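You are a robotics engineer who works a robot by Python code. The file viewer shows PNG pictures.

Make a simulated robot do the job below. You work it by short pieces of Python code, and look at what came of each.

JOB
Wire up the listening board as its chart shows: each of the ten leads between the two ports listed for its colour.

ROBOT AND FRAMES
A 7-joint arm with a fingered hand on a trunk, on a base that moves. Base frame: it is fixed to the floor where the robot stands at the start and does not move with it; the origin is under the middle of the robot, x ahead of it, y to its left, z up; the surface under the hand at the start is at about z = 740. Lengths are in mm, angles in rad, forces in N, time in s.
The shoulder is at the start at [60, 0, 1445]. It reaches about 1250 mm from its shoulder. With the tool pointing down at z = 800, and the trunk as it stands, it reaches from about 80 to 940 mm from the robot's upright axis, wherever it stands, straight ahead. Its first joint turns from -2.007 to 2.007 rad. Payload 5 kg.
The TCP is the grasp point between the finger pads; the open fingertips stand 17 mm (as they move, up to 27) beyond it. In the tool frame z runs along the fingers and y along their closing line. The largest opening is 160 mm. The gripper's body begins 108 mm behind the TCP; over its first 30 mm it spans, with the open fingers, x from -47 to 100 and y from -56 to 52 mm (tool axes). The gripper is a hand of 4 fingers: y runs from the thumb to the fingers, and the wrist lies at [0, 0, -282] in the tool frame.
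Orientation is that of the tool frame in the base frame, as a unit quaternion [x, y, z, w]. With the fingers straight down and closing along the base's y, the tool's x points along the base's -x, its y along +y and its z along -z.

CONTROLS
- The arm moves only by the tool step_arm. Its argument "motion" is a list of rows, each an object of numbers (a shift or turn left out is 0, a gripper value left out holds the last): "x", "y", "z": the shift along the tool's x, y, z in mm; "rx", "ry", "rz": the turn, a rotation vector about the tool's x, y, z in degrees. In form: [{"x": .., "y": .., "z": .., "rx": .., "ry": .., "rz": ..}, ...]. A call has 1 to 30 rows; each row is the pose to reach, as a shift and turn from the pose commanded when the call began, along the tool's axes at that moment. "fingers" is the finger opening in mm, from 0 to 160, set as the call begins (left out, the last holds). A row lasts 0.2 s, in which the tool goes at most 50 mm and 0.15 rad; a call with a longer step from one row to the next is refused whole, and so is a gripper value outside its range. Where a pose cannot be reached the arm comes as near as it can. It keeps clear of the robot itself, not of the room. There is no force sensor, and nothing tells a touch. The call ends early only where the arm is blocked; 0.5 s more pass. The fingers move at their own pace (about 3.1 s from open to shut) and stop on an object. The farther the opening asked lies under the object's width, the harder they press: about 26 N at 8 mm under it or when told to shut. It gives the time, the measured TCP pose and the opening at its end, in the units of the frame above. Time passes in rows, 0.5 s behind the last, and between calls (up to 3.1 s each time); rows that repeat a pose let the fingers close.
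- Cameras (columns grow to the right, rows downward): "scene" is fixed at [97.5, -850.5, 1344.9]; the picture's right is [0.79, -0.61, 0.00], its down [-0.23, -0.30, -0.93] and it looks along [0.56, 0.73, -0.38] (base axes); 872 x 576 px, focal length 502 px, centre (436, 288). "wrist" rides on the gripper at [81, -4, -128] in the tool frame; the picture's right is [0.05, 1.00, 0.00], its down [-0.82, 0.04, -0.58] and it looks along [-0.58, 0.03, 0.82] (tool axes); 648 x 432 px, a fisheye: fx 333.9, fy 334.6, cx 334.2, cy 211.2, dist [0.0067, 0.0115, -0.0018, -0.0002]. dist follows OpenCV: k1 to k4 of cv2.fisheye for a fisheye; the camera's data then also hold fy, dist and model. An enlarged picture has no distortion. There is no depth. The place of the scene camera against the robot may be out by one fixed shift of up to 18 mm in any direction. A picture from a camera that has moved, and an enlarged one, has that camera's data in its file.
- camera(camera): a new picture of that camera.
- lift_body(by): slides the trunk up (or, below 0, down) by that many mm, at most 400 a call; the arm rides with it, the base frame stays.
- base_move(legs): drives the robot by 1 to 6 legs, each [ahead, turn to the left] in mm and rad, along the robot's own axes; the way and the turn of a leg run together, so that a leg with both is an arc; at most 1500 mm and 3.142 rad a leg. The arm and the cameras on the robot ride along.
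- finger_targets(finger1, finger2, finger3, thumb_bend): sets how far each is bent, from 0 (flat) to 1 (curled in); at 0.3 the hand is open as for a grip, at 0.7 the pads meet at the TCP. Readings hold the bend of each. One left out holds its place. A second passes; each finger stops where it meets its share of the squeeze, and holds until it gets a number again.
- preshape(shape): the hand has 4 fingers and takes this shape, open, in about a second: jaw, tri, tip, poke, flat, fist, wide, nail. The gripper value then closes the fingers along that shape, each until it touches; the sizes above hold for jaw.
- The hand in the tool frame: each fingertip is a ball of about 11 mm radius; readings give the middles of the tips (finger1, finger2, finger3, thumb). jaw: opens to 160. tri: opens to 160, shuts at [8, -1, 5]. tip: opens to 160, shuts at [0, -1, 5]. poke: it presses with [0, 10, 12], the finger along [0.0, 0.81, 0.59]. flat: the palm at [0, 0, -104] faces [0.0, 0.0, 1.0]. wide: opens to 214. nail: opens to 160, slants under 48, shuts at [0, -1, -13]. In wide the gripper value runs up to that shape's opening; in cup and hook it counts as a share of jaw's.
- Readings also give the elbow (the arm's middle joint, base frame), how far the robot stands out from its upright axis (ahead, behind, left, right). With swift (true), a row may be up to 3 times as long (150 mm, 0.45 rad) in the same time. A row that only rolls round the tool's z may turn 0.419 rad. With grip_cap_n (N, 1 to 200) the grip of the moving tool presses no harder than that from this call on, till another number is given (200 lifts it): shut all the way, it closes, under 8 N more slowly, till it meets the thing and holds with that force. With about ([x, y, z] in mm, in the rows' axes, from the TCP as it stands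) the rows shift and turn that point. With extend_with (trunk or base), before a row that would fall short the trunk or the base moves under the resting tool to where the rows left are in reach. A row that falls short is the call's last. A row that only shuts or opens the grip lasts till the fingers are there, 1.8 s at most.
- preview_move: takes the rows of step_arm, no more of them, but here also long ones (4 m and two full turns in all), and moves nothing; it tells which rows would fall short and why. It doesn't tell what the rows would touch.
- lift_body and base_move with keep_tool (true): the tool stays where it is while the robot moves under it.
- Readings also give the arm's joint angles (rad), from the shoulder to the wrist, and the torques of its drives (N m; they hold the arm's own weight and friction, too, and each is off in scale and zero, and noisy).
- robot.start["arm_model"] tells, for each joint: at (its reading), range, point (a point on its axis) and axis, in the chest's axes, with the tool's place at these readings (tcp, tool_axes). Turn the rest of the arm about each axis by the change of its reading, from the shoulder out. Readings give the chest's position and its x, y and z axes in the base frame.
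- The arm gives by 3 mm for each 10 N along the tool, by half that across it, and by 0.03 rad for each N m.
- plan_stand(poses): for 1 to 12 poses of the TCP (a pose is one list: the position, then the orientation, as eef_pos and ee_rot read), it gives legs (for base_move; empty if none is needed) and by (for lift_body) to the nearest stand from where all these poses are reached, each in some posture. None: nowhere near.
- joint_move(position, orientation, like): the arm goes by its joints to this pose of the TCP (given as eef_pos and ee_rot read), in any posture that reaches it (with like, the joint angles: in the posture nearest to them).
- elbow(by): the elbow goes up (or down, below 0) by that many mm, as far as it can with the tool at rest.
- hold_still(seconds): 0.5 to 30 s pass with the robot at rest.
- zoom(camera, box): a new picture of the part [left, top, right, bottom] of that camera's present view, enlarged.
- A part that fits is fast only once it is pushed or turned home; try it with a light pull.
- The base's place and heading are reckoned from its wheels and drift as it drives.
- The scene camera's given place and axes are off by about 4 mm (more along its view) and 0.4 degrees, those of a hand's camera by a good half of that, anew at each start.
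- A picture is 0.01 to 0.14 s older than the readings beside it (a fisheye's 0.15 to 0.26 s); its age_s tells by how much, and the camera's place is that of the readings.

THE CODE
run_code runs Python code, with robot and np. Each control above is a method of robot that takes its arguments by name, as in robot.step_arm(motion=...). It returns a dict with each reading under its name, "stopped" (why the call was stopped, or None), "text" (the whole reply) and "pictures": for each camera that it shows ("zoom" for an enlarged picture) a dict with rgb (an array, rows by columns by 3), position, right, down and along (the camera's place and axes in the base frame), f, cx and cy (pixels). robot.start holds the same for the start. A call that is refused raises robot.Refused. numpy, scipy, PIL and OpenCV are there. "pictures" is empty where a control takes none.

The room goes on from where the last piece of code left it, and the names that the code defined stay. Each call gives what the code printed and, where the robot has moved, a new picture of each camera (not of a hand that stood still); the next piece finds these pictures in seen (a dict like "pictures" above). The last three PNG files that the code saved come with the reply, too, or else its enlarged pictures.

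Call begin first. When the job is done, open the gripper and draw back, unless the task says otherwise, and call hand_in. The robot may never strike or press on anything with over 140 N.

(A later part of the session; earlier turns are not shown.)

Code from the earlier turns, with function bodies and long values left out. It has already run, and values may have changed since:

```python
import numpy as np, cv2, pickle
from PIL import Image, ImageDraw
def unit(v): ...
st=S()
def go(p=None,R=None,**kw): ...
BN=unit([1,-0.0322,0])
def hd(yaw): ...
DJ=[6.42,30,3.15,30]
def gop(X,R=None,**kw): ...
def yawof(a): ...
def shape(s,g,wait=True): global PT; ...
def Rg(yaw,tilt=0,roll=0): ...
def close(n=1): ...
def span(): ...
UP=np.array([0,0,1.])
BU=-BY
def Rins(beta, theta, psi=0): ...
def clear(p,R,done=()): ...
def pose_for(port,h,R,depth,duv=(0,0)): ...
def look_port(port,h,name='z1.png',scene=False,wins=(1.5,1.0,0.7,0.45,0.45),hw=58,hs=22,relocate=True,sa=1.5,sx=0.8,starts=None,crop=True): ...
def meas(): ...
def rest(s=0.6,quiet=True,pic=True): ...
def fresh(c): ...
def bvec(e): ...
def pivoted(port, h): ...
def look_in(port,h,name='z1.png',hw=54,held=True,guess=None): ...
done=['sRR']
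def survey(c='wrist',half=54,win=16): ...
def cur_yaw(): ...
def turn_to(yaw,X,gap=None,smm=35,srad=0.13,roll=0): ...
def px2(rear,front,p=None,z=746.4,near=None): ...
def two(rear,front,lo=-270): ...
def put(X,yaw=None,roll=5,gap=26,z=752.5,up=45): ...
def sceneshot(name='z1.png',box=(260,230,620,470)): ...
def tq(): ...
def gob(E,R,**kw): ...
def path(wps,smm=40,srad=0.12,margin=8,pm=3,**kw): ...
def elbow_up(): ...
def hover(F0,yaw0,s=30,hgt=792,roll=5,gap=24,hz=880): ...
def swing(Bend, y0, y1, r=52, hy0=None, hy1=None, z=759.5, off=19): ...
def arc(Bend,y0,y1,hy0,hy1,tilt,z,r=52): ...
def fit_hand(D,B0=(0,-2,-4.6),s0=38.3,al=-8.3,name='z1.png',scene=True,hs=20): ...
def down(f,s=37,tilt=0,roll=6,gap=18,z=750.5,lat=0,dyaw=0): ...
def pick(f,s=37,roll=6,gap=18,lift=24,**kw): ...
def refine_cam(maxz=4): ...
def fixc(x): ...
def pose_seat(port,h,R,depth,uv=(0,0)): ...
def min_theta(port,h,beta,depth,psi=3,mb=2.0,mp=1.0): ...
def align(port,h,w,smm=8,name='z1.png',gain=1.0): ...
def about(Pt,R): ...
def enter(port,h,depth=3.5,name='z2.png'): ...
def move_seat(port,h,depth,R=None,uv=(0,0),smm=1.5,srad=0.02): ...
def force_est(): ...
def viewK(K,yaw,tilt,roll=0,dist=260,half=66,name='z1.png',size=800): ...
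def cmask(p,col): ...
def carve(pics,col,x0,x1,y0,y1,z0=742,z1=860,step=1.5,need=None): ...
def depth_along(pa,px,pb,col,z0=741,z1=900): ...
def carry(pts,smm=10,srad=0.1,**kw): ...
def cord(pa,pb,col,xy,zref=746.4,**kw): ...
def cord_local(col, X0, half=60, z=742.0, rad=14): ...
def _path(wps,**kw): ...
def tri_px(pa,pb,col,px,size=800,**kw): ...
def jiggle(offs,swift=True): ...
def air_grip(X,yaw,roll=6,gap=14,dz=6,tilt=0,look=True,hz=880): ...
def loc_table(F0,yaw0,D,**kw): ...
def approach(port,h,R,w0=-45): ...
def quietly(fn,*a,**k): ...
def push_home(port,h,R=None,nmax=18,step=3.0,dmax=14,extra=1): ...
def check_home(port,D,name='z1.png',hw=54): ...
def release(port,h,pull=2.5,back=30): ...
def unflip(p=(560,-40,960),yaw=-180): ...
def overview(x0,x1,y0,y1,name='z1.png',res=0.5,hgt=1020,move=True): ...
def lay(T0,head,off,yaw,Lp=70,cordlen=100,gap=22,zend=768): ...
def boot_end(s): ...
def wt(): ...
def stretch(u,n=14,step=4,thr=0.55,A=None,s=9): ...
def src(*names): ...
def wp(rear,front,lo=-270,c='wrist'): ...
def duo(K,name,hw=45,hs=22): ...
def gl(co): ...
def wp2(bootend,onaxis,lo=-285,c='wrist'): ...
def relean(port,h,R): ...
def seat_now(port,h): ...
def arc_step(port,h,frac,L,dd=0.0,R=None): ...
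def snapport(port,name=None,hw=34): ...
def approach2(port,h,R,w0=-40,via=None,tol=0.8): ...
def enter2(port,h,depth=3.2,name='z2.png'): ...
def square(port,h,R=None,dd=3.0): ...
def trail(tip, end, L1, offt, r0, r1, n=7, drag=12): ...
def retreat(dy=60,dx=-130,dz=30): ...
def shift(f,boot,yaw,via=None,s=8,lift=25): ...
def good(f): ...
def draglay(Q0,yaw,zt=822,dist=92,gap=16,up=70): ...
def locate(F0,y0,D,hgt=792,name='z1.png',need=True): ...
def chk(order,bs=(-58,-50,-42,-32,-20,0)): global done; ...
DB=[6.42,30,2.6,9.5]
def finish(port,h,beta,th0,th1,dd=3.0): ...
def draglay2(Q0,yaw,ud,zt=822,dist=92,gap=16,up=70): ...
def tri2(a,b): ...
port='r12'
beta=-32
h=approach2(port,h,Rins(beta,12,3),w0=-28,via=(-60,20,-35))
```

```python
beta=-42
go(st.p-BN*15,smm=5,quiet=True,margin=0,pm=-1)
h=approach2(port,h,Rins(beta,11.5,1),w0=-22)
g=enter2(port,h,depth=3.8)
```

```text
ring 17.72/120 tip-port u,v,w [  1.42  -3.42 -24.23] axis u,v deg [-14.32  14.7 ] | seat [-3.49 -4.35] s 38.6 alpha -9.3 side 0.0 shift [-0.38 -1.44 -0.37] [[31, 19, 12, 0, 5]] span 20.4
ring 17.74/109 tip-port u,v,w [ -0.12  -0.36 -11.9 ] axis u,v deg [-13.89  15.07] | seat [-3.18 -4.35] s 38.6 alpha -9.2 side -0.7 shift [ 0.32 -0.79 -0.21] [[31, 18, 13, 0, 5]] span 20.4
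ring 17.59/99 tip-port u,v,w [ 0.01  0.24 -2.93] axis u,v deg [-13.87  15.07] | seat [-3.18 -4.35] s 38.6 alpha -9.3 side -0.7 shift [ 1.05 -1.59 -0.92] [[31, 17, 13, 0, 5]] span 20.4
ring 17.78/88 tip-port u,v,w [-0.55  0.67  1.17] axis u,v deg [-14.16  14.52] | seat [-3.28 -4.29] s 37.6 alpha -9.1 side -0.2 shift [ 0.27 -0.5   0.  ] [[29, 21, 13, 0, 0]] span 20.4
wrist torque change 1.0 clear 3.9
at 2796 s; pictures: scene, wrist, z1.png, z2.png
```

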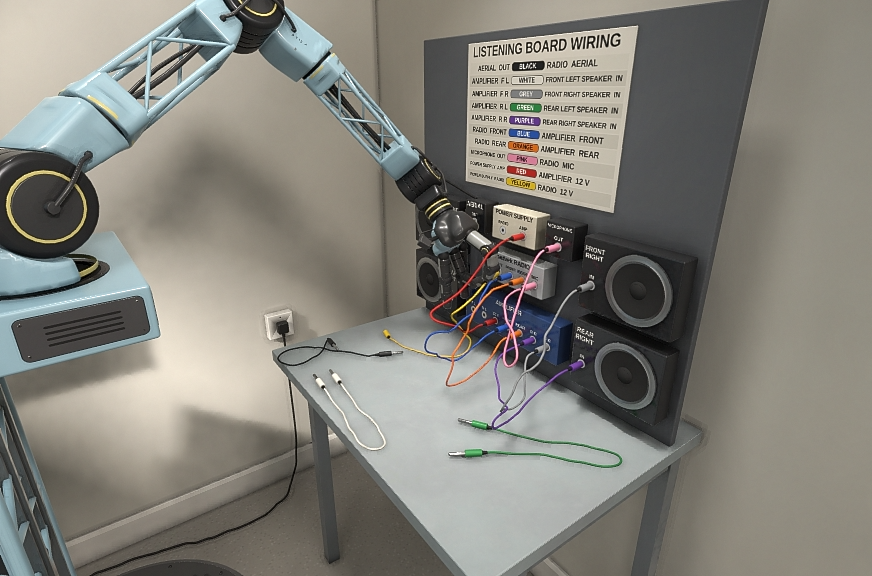

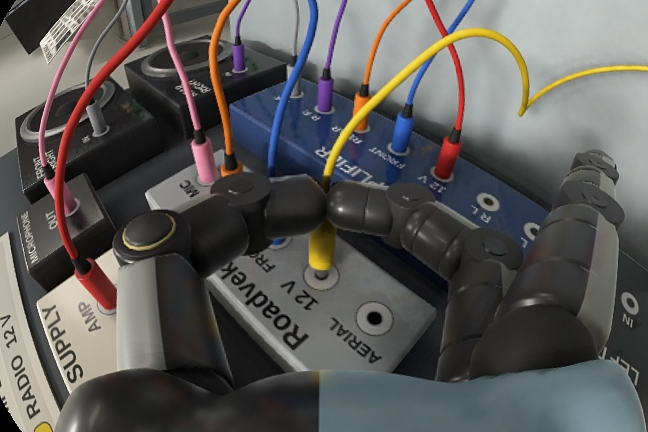

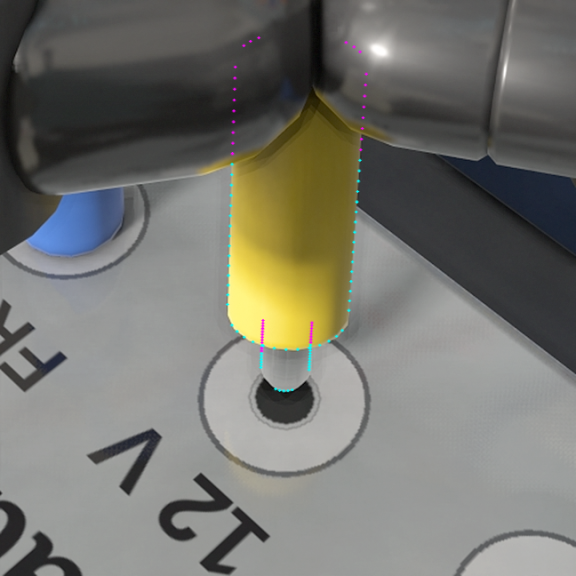

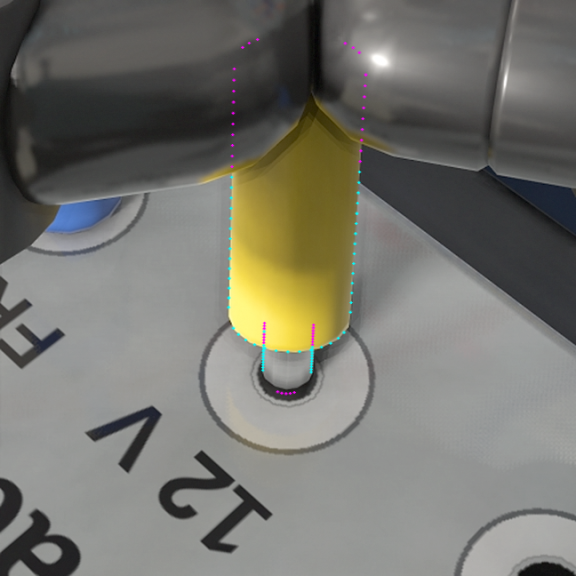

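```python
go(st.p+bvec([1.2,-1.4,0.8]),smm=1.5,quiet=True,margin=-1.5,pm=-1); rest()
g=look_port(port,h['h0'],name='z2.png',sa=0.25,sx=0.4); print(clear(*meas(),done))
```

```text
ring 17.71/88 tip-port u,v,w [0.06 0.02 2.08] axis u,v deg [-14.    14.81] | seat [-3.24 -4.32] s 38.0 alpha -9.2 side -0.4 shift [ 0.21 -0.47 -0.34] [[30, 13, 13, 0, 1]] span 20.4
(np.float64(3.0866129194298324), np.float64(3.301599293312435), np.float64(120.35162330211051), array([ -59.,   -6., -128.]))
at 2800 s; pictures: scene, wrist, z2.png
```

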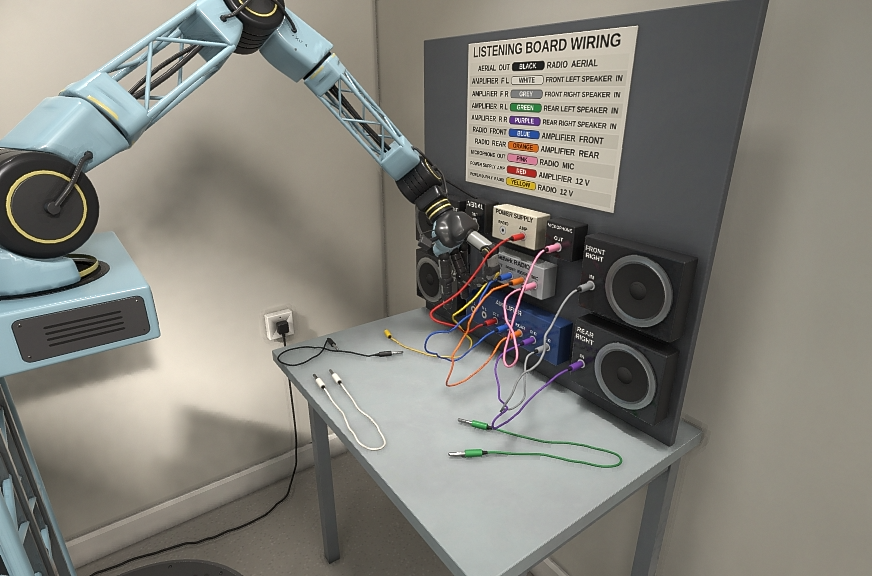

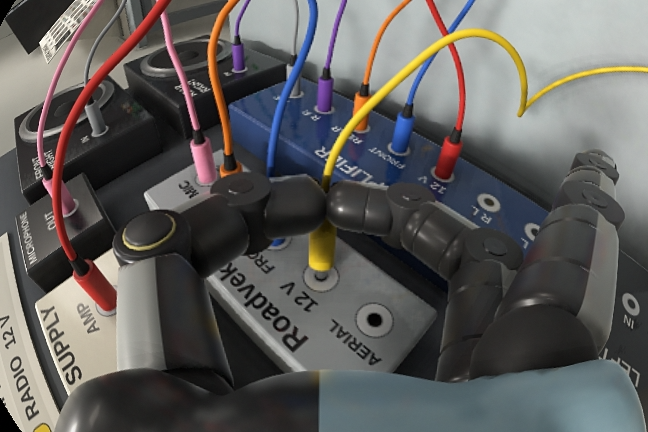

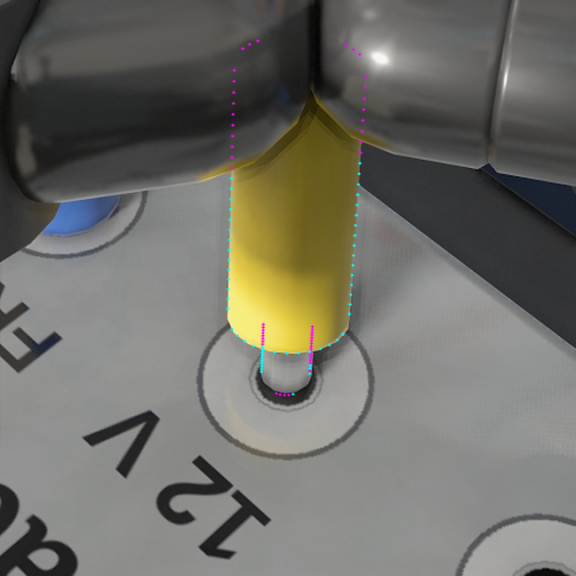

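```python
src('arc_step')
h=g; g=finish(port,h,beta,12,14.5,dd=2)
```

```text
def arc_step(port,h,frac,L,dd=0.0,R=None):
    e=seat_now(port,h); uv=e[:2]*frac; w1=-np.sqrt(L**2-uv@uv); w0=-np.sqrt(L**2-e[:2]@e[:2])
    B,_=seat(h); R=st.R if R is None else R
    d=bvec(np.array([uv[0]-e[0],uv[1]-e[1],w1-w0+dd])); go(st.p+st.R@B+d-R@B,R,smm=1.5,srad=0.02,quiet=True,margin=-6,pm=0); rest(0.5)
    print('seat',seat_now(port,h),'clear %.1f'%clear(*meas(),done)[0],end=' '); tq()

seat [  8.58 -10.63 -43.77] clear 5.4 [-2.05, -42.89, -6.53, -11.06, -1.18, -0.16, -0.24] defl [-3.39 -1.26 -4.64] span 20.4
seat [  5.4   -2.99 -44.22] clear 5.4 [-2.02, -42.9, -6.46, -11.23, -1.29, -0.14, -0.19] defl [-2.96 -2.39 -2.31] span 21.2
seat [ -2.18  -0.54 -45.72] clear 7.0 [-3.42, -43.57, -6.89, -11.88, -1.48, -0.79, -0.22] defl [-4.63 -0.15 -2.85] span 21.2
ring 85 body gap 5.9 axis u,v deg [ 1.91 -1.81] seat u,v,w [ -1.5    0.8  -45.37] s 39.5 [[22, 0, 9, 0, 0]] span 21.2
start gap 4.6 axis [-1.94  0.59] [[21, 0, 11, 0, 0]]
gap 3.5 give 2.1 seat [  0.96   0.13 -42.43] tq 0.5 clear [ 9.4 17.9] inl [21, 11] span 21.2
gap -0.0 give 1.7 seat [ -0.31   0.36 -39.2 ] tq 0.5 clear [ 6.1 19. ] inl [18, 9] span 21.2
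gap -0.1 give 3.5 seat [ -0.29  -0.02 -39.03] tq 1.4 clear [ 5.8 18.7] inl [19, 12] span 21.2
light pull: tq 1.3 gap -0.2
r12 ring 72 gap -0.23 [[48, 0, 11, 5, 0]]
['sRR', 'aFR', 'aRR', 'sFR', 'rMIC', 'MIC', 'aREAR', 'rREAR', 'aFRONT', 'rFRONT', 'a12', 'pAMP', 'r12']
at 2818 s; pictures: scene, wrist, z3.png, z1.png
```

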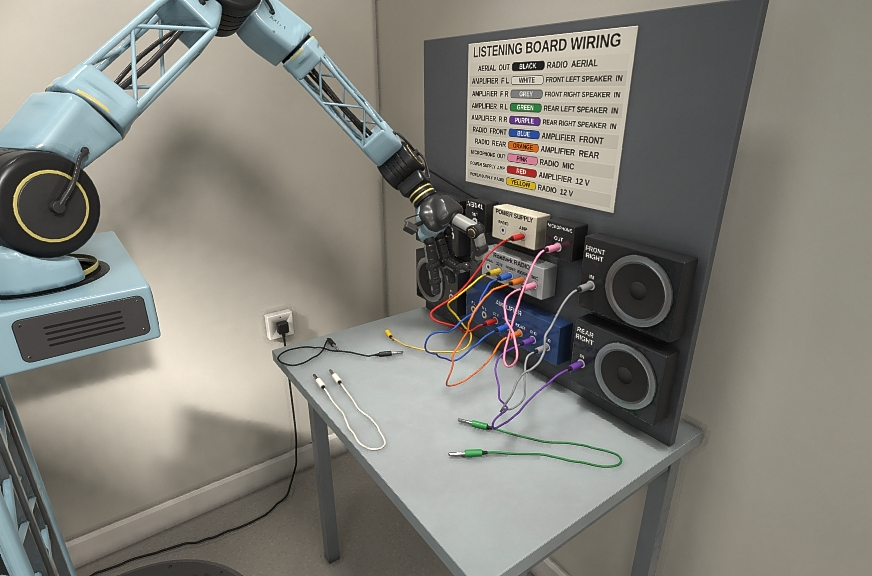

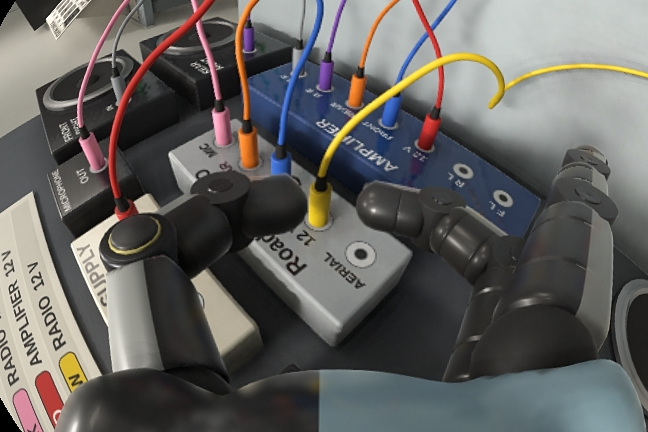

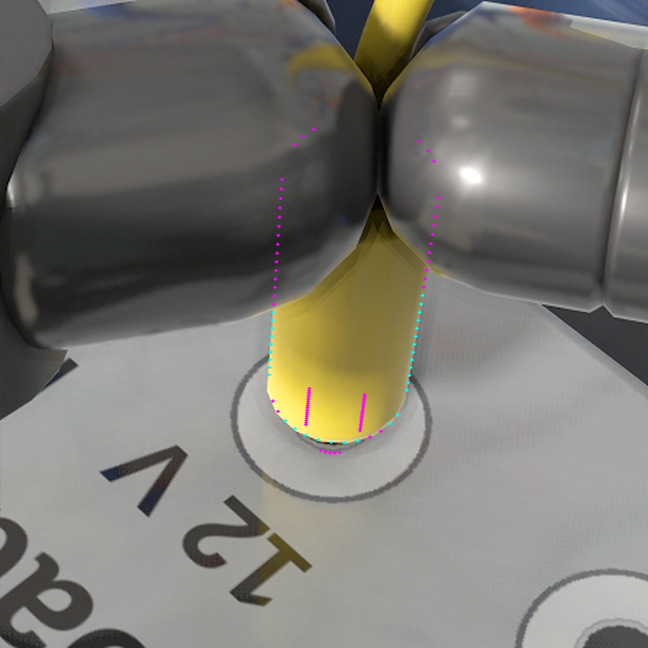

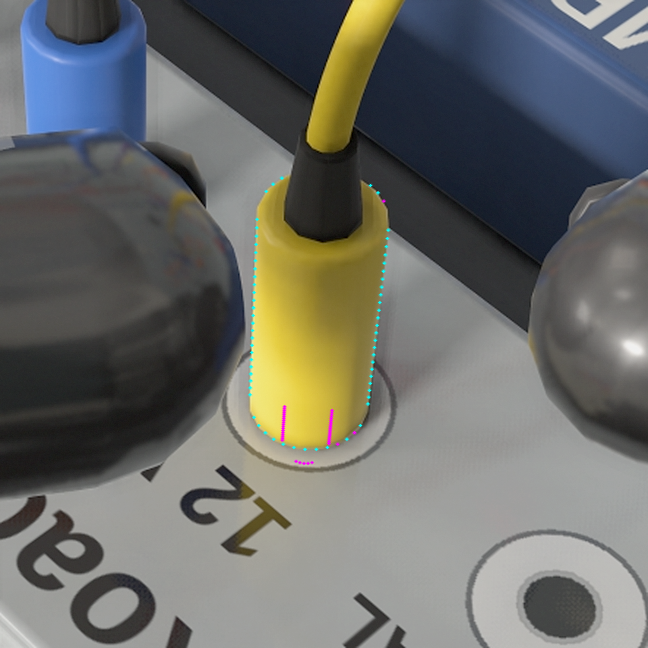

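```python
retreat(dy=70,dx=-120)
z=overview(560,860,-60,270,hgt=1000)
```

```text
at 2830 s; pictures: scene, wrist, z1.png
```

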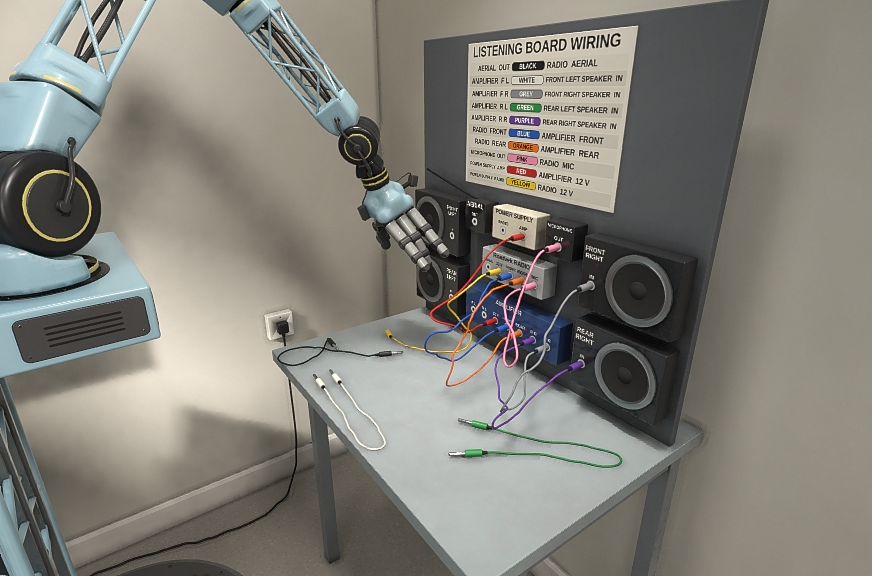

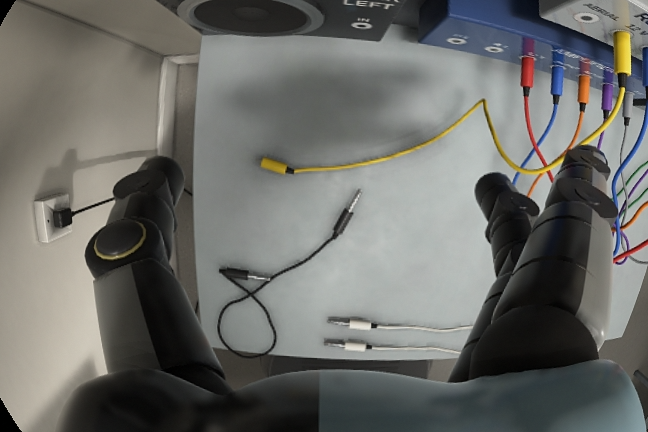

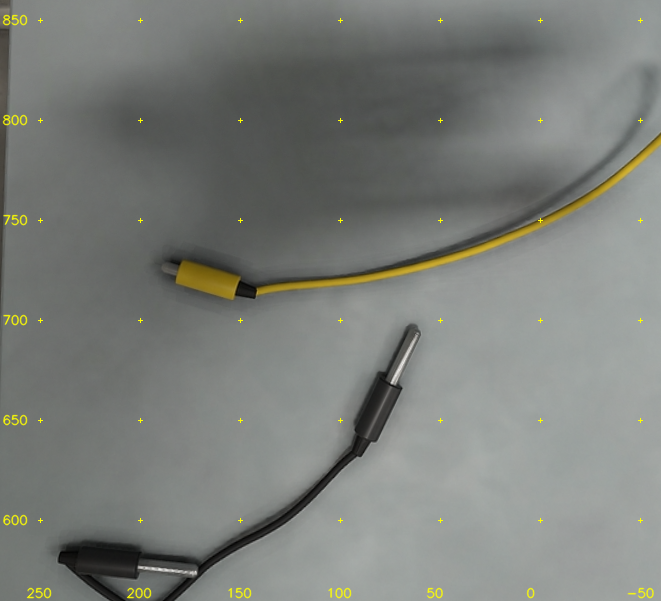

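```python
print([j['range'] for j in robot.start['arm_model']['joints']] if isinstance(robot.start['arm_model'],dict) and 'joints' in robot.start['arm_model'] else robot.start['arm_model'])
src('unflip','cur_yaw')
turn_to(0,[660,120,900],24); turn_to(50,[690,130,880],24); print(st.last['joint angles'])
for y in (60,68,76):
    turn_to(y,[705,140,860],24); print(y,cur_yaw(),st.last['joint angles'],st.last['stopped'])
```

```text
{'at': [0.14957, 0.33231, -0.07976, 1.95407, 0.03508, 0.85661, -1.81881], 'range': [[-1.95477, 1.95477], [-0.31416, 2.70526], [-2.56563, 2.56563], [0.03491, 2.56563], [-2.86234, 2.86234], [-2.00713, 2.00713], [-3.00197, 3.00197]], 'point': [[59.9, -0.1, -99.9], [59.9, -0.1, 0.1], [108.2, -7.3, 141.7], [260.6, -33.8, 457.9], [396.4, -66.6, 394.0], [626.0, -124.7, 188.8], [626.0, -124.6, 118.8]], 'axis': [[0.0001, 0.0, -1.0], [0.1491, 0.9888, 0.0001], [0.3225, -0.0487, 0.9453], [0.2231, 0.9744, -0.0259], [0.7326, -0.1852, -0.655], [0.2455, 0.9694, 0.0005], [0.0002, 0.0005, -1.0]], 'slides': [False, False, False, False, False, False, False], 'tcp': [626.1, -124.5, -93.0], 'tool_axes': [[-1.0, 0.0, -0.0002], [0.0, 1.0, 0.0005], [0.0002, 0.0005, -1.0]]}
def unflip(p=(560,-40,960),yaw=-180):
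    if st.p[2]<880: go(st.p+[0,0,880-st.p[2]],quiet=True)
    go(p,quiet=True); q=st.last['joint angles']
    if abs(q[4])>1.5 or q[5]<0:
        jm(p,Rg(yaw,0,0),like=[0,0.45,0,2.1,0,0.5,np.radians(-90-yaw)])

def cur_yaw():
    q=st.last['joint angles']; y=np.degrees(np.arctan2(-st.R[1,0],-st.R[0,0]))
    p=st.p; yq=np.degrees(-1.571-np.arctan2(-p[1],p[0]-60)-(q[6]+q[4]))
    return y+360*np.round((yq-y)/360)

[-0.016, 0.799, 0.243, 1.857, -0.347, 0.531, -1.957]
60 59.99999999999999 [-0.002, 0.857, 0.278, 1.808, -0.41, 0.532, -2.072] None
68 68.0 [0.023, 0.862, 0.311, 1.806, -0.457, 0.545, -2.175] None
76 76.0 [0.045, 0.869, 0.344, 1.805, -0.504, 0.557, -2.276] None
at 2841 s; pictures: scene, wrist
```

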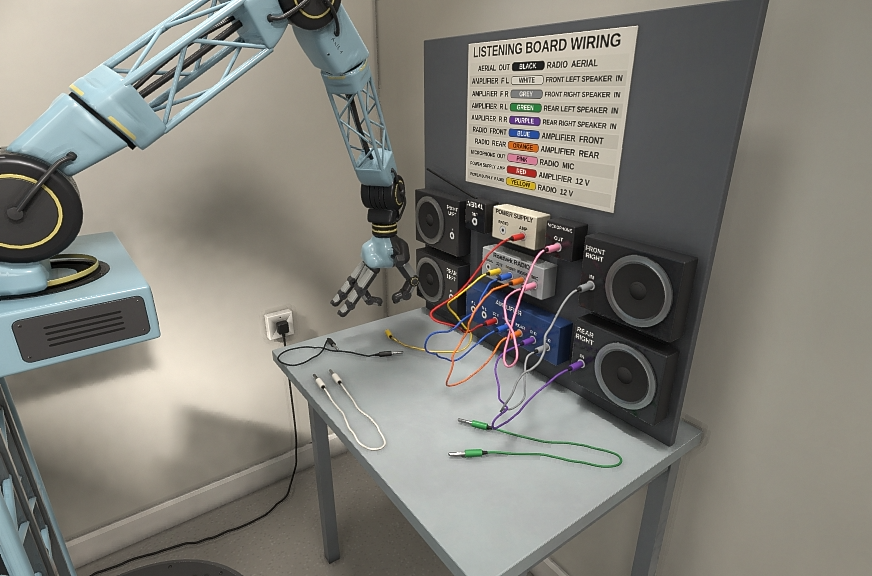

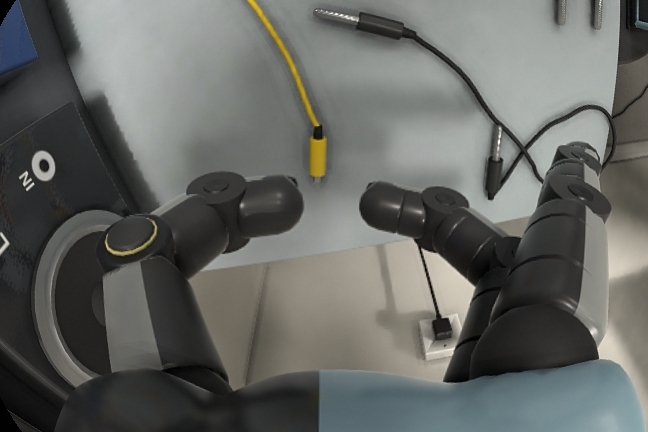

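```python
f=locate(np.array([724,180,746.4]),75,DB,name='z2.png')
pick(f,s=37,gap=18)
carry([([700,120,860],(60,0,0)),([690,70,960],(15,-5,-5)),([690,10,1060],(-35,-5,-10))],smm=14); rest(1.0)
h=fit_hand(DB)
port='pRADIO'
for beta in (-25,-32,-40):
    print(beta,[min_theta(port,h,beta,d) for d in (5,9.5)])
```

```text
q [0.049, 1.026, 0.36, 1.677, -0.494, 0.609, -2.297]
[723.9  180.54 746.38] 73.5 [[48, 22, 13, 0, 5]]
down err along -0.8 left -0.8 z -0.1 tips z [765.89 752.5  762.93 751.27] gap 18.1
closed gap 0.1 span 22.4 [ -0.2   8.8 -11.9] [ -0.6 -13.6 -15. ]
span 21.5
seat [-3.11 -3.93] s 38.9 alpha -10.3 side 1.3 [[31, 16, 4, 0, 0], [42, 18, 13, 1, 2]] span 21.5
-25 [(np.float64(-2.0), array([  2.6,  25.9, 265. ])), (np.float64(1.0), array([  2.4,  26. , 266.1]))]
-32 [(np.float64(-1.0), array([  3.2,  30.8, 250.8])), (np.float64(1.0), array([  2.1,  30.9, 251.5]))]
-40 [(np.float64(-1.0), array([  2.8,  36.3, 235.3])), (np.float64(2.0), array([  3.6,  36.4, 236.3]))]
at 2859 s; pictures: scene, wrist, z2.png, z1.png
```

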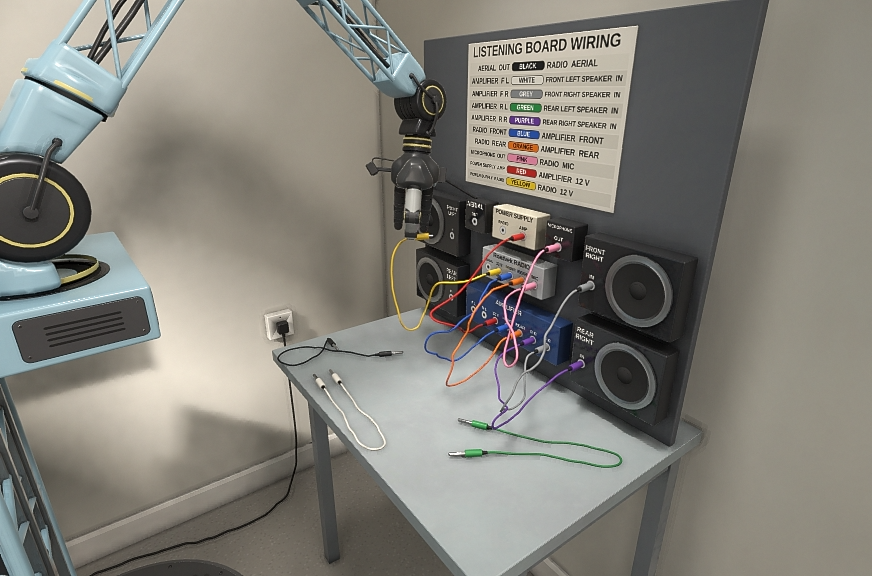

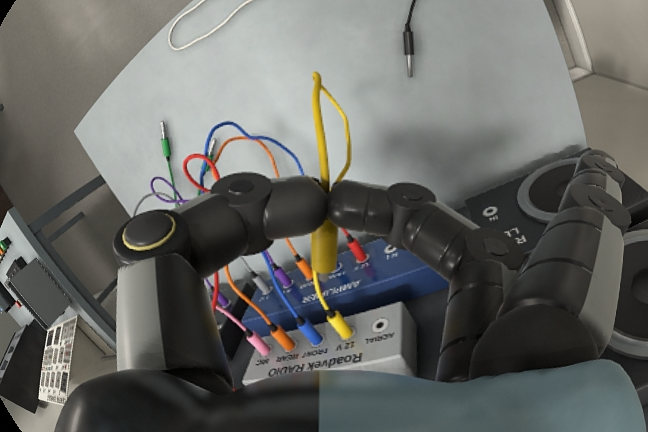

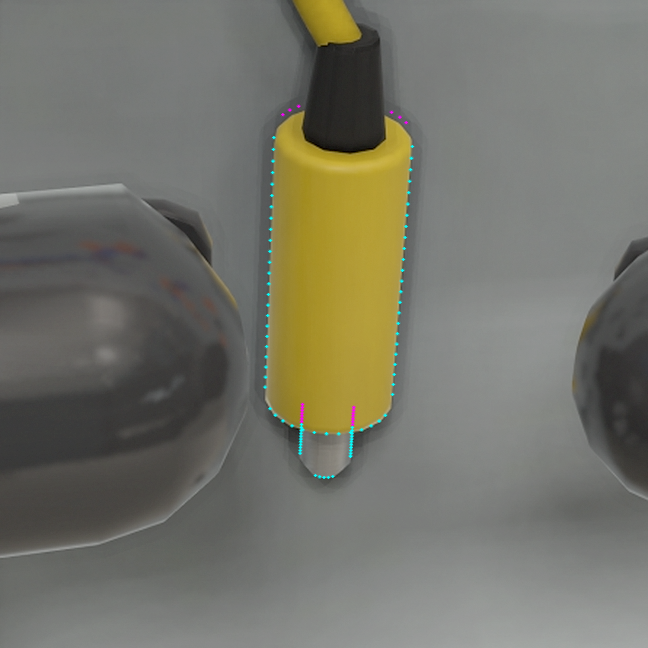

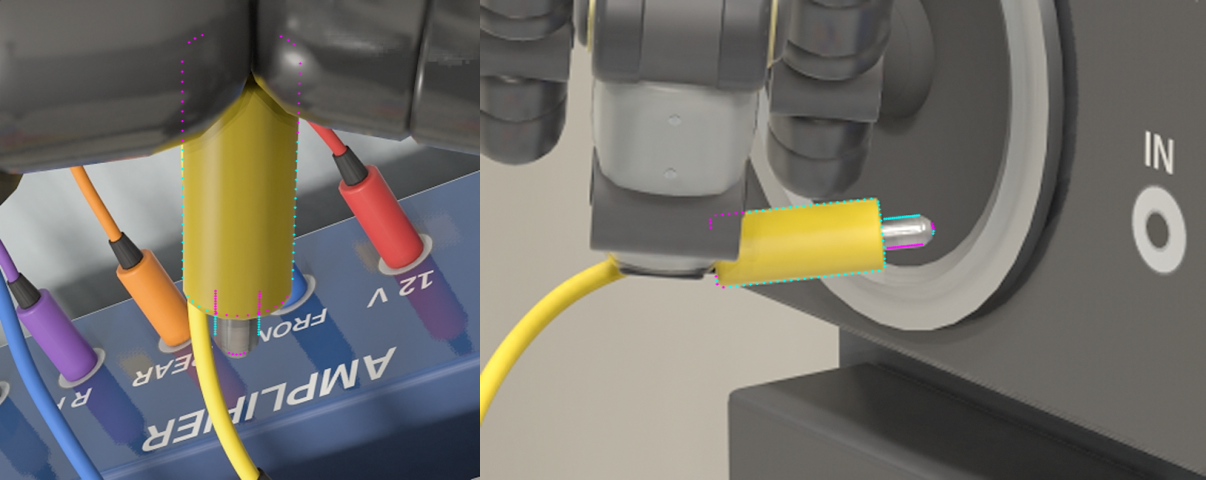

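```python
beta=-28
elbow_up()
h=approach2(port,h,Rins(beta,0,3),w0=-28,via=(-50,20,-35))
g=enter2(port,h,depth=3.8)
```

```text
ring 17.82/120 tip-port u,v,w [  2.    -2.39 -30.42] axis u,v deg [-7.96  7.39] | seat [-2.84 -3.94] s 39.5 alpha -10.4 side 0.6 shift [0.54 0.59 0.19] [[32, 11, 12, 0, 5]] span 21.5
ring 17.77/120 tip-port u,v,w [ -1.04   0.27 -11.71] axis u,v deg [-8.39  7.19] | seat [-3.13 -3.93] s 39.4 alpha -10.4 side 1.1 shift [ 0.87 -0.69 -0.07] [[32, 20, 13, 0, 4]] span 21.5
ring 17.73/107 tip-port u,v,w [ 0.7  -1.13 -3.02] axis u,v deg [-7.88  7.42] | seat [-2.88 -3.93] s 39.4 alpha -10.5 side 0.6 shift [ 0.88 -0.84 -0.23] [[32, 14, 13, 0, 5]] span 21.5
ring 17.73/114 tip-port u,v,w [-0.05  0.4  -3.52] axis u,v deg [-7.87  7.46] | seat [-2.83 -3.93] s 39.4 alpha -10.5 side 0.5 shift [ 0.28 -0.68 -0.23] [[32, 16, 13, 0, 5]] span 21.5
ring 17.55/91 tip-port u,v,w [ 0.32 -0.71  3.25] axis u,v deg [-7.38  7.5 ] | seat [-2.89 -3.91] s 38.9 alpha -10.4 side 0.1 shift [ 0.21 -1.15 -0.75] [[31, 22, 13, 0, 5]] span 21.5
wrist torque change 1.0 clear 4.6
at 2870 s; pictures: scene, wrist, z1.png, z2.png
```

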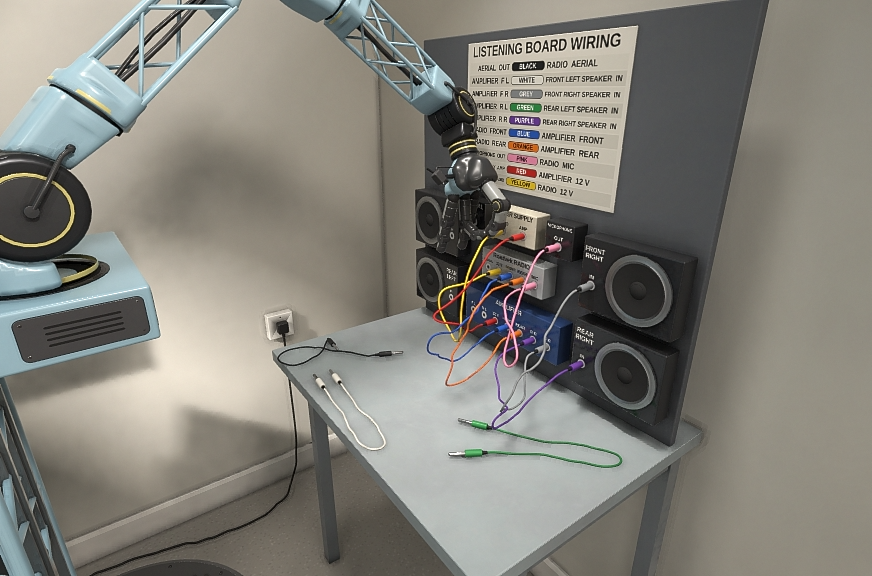

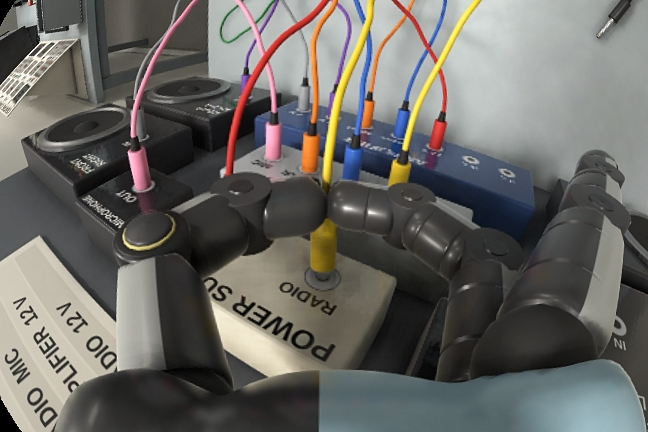

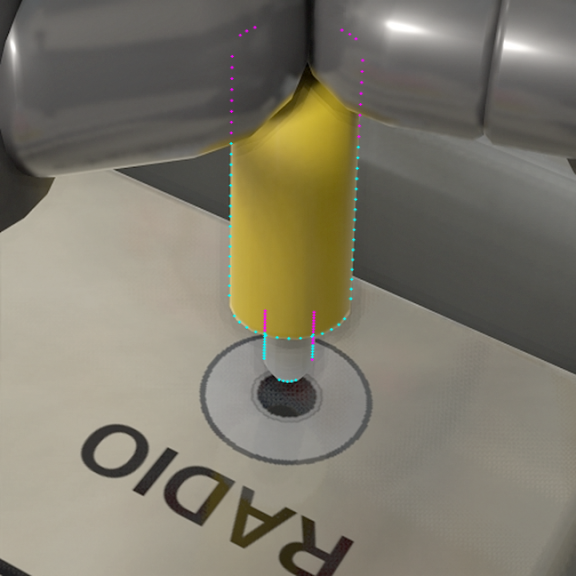

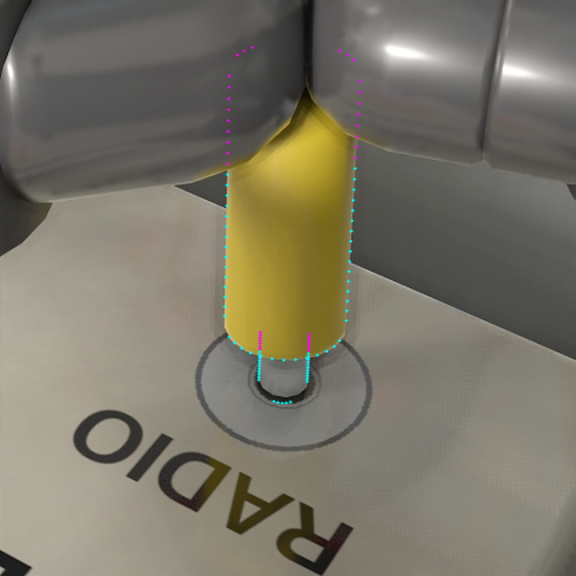

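```python
h=g; g=finish(port,h,beta,1,4.5,dd=2)
```

```text
seat [  4.14  -2.67 -45.34] clear 7.4 [-2.08, -42.87, -1.45, -14.31, -1.17, -0.6, -0.15] defl [-2.92 -1.99 -2.06] span 21.5
seat [  0.52  -1.75 -44.15] clear 6.2 [-1.69, -42.45, -1.53, -14.58, -0.97, -0.56, -0.32] defl [-2.47 -2.52 -3.82] span 22.3
ring 86 body gap 5.9 axis u,v deg [-1.01  2.33] seat u,v,w [  0.76  -1.13 -43.4 ] s 37.5 [[26, 0, 13, 0, 0]] span 22.3
start gap 5.9 axis [ 1.94 -0.67] [[24, 0, 12, 0, 0]]
gap 5.1 give 2.1 seat [ -0.38   1.25 -43.43] tq 1.2 clear [10.6 29.3] inl [24, 13] span 23.0
gap 3.8 give 3.6 seat [  0.26   0.73 -41.97] tq 2.3 clear [ 8.6 30. ] inl [25, 13] span 23.0
gap -0.3 give 1.5 seat [  0.53   0.14 -36.9 ] tq 1.6 clear [ 3.9 29. ] inl [23, 13] span 23.0
gap -0.3 give 3.9 seat [  0.1   -0.04 -37.33] tq 2.7 clear [ 4.1 28.4] inl [24, 13] span 23.0
light pull: tq 0.7 gap 0.1
pRADIO ring 81 gap -0.02 [[48, 0, 13, 1, 0]]
['sRR', 'aFR', 'aRR', 'sFR', 'rMIC', 'MIC', 'aREAR', 'rREAR', 'aFRONT', 'rFRONT', 'a12', 'pAMP', 'r12', 'pRADIO']
at 2887 s; pictures: scene, wrist, z3.png, z1.png
```

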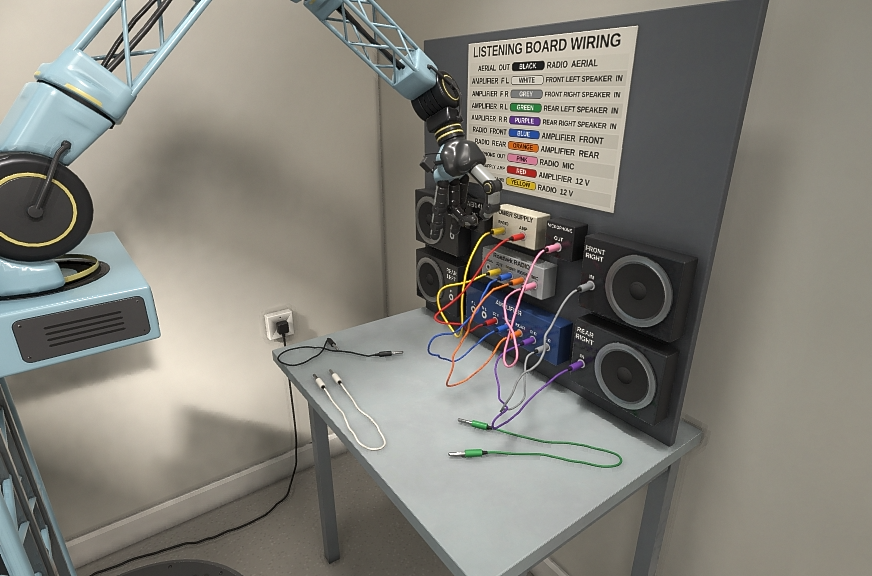

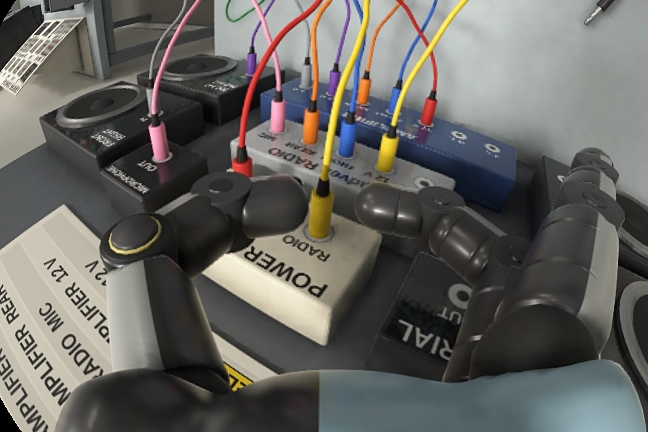

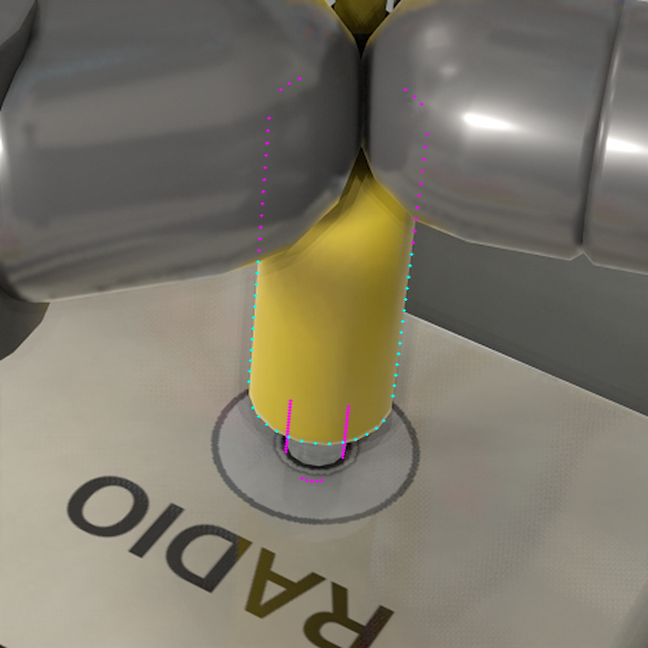

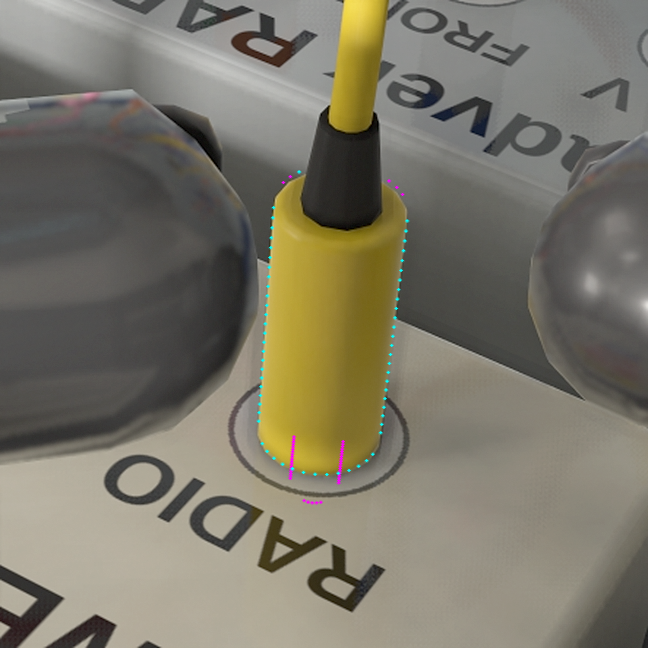

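```python
retreat(dy=60,dx=-140)
go(st.p+[-60,0,0],quiet=True)
turn_to(-90,[540,-120,1080],24); turn_to(-180,[540,-300,1040],150)
z=overview(440,840,-512,-150,hgt=1040,move=False) if False else None
gop([575,-320,1040],Rg(-180,-22,0),quiet=True); rest(1.0)
z=overview(440,840,-512,-150,move=False)
sceneshot('z2.png',[420,300,660,490])
```

```text
at 2899 s; pictures: scene, wrist, z1.png, z2.png
```

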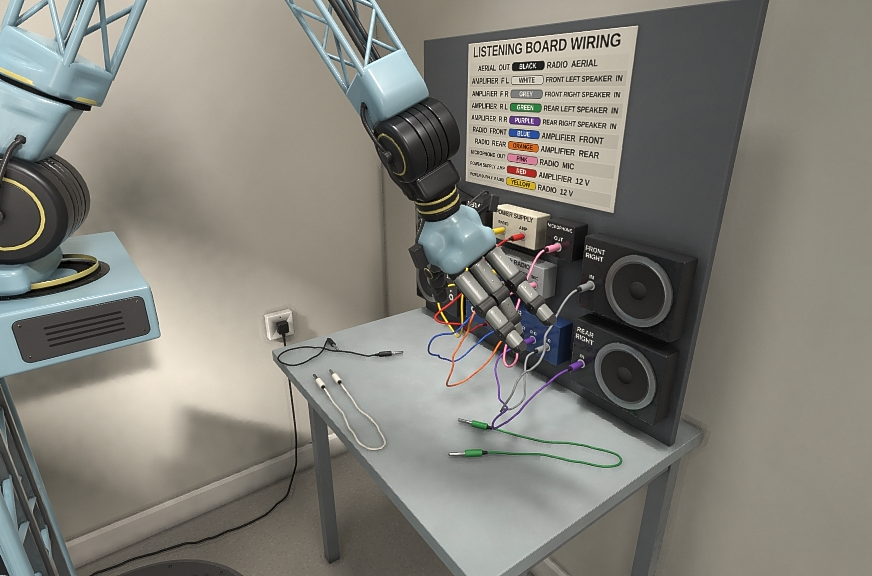

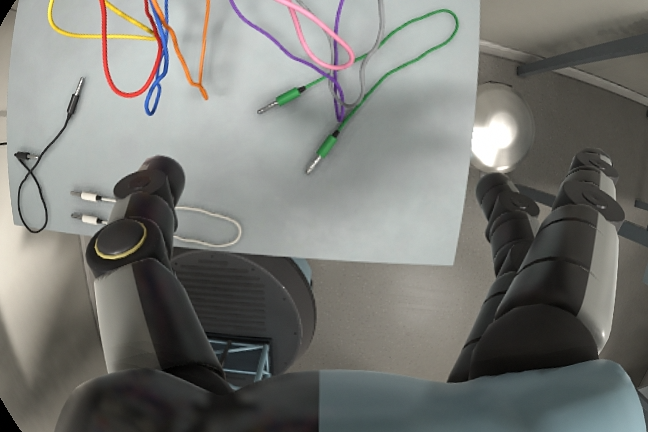

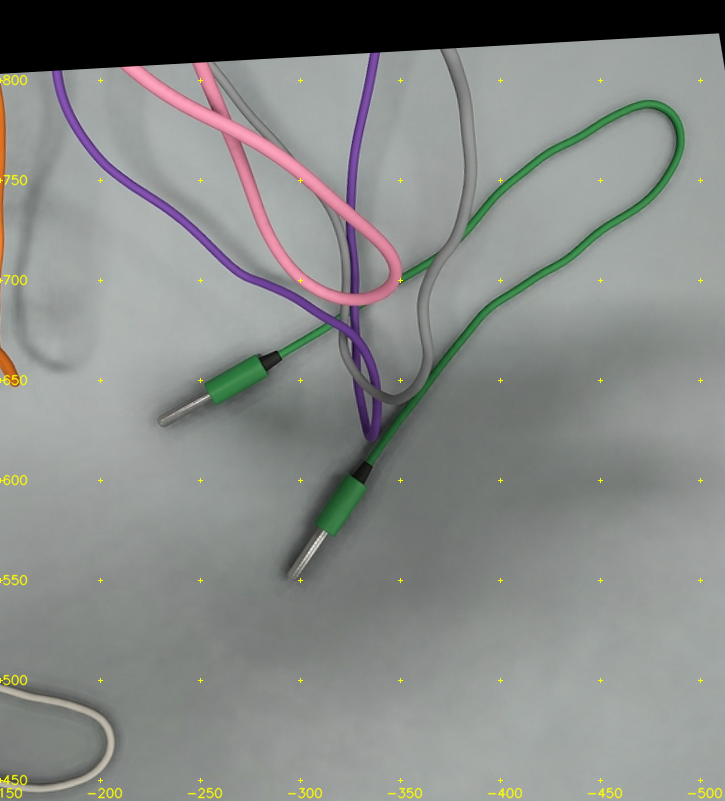

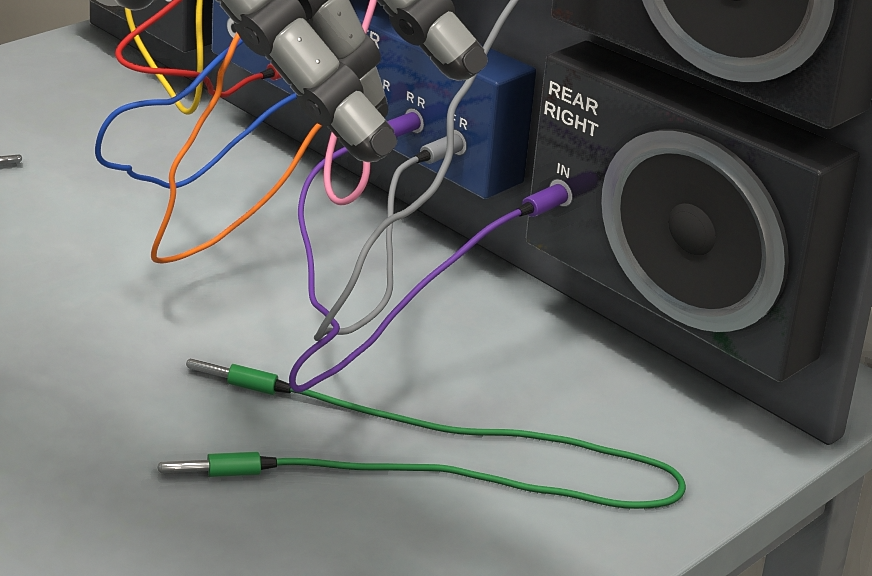

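```python
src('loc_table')
turn_to(-100,[540,-300,980],24); turn_to(-36,[560,-305,900],24); shape('nail',None)
F0,y0=two((607,-333),(575,-312),lo=-270); print(F0,y0)
gop([573,-310,800],Rg(-33,0,5),quiet=True,fingers=24); rest(0.7)
f=quietly(loc_table,F0,y0,DJ); print(f['F'],yawof(f['a']),f['inl']); Image.fromarray(f['ov']).save('z1.png')
```

```text
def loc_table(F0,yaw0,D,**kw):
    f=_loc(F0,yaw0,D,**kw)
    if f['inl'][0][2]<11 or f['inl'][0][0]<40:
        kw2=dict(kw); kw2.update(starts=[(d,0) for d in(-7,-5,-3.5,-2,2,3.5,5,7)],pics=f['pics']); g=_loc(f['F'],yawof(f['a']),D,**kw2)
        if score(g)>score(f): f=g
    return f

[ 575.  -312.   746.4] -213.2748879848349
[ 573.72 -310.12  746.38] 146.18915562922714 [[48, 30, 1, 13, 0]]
at 2907 s; pictures: scene, wrist, z1.png
```

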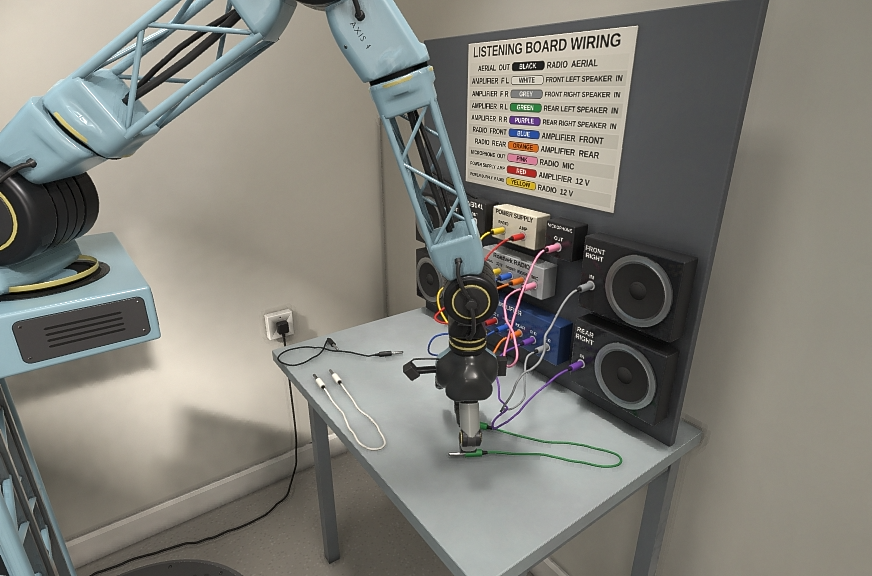

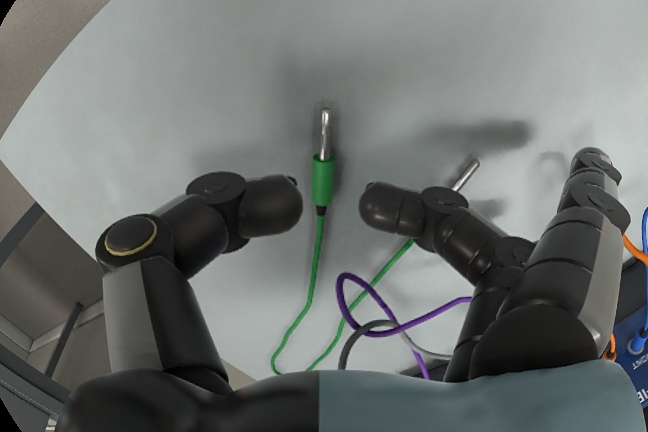

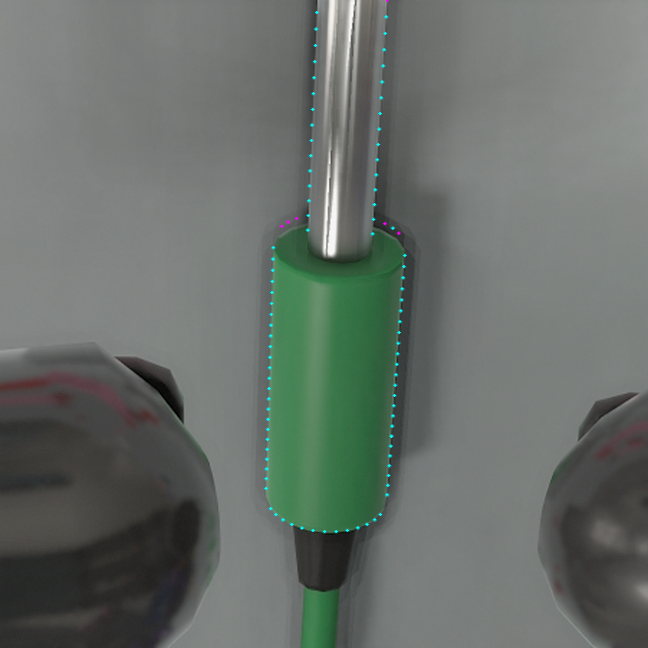

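```python
a_=unit(f['a']*[1,1,0]); fr=dict(F=f['F']-11*a_,a=-a_)
down(fr,s=0,gap=19,z=752.5); close(1)
go(st.p+[0,0,18],smm=8,quiet=True); print(span())
carry([([530,-295,770],(-28,0,5)),([482,-285,772],(-22,0,5))],smm=12)
put([482,-285],yaw=-22,up=60)
go(st.p+[0,0,70],quiet=True)
F1=np.array([482,-285,746.4])+11*hd(158)
f=locate(F1,-202,DJ,name='z1.png',need=False)
```

```text
down err along -0.6 left -0.3 z -0.6 tips z [767.21 754.29 766.45 751.24] gap 19.0
closed gap 6.6 span 26.9 [ -0.1  10.8 -12.2] [ -1.  -16.1 -14.4]
26.9
q [0.106, 0.939, -0.51, 2.128, 1.182, 0.347, 0.372]
[ 474.01 -282.72  746.37] 151.2 [[48, 28, 11, 1, 5]]
at 2931 s; pictures: scene, wrist, z1.png
```

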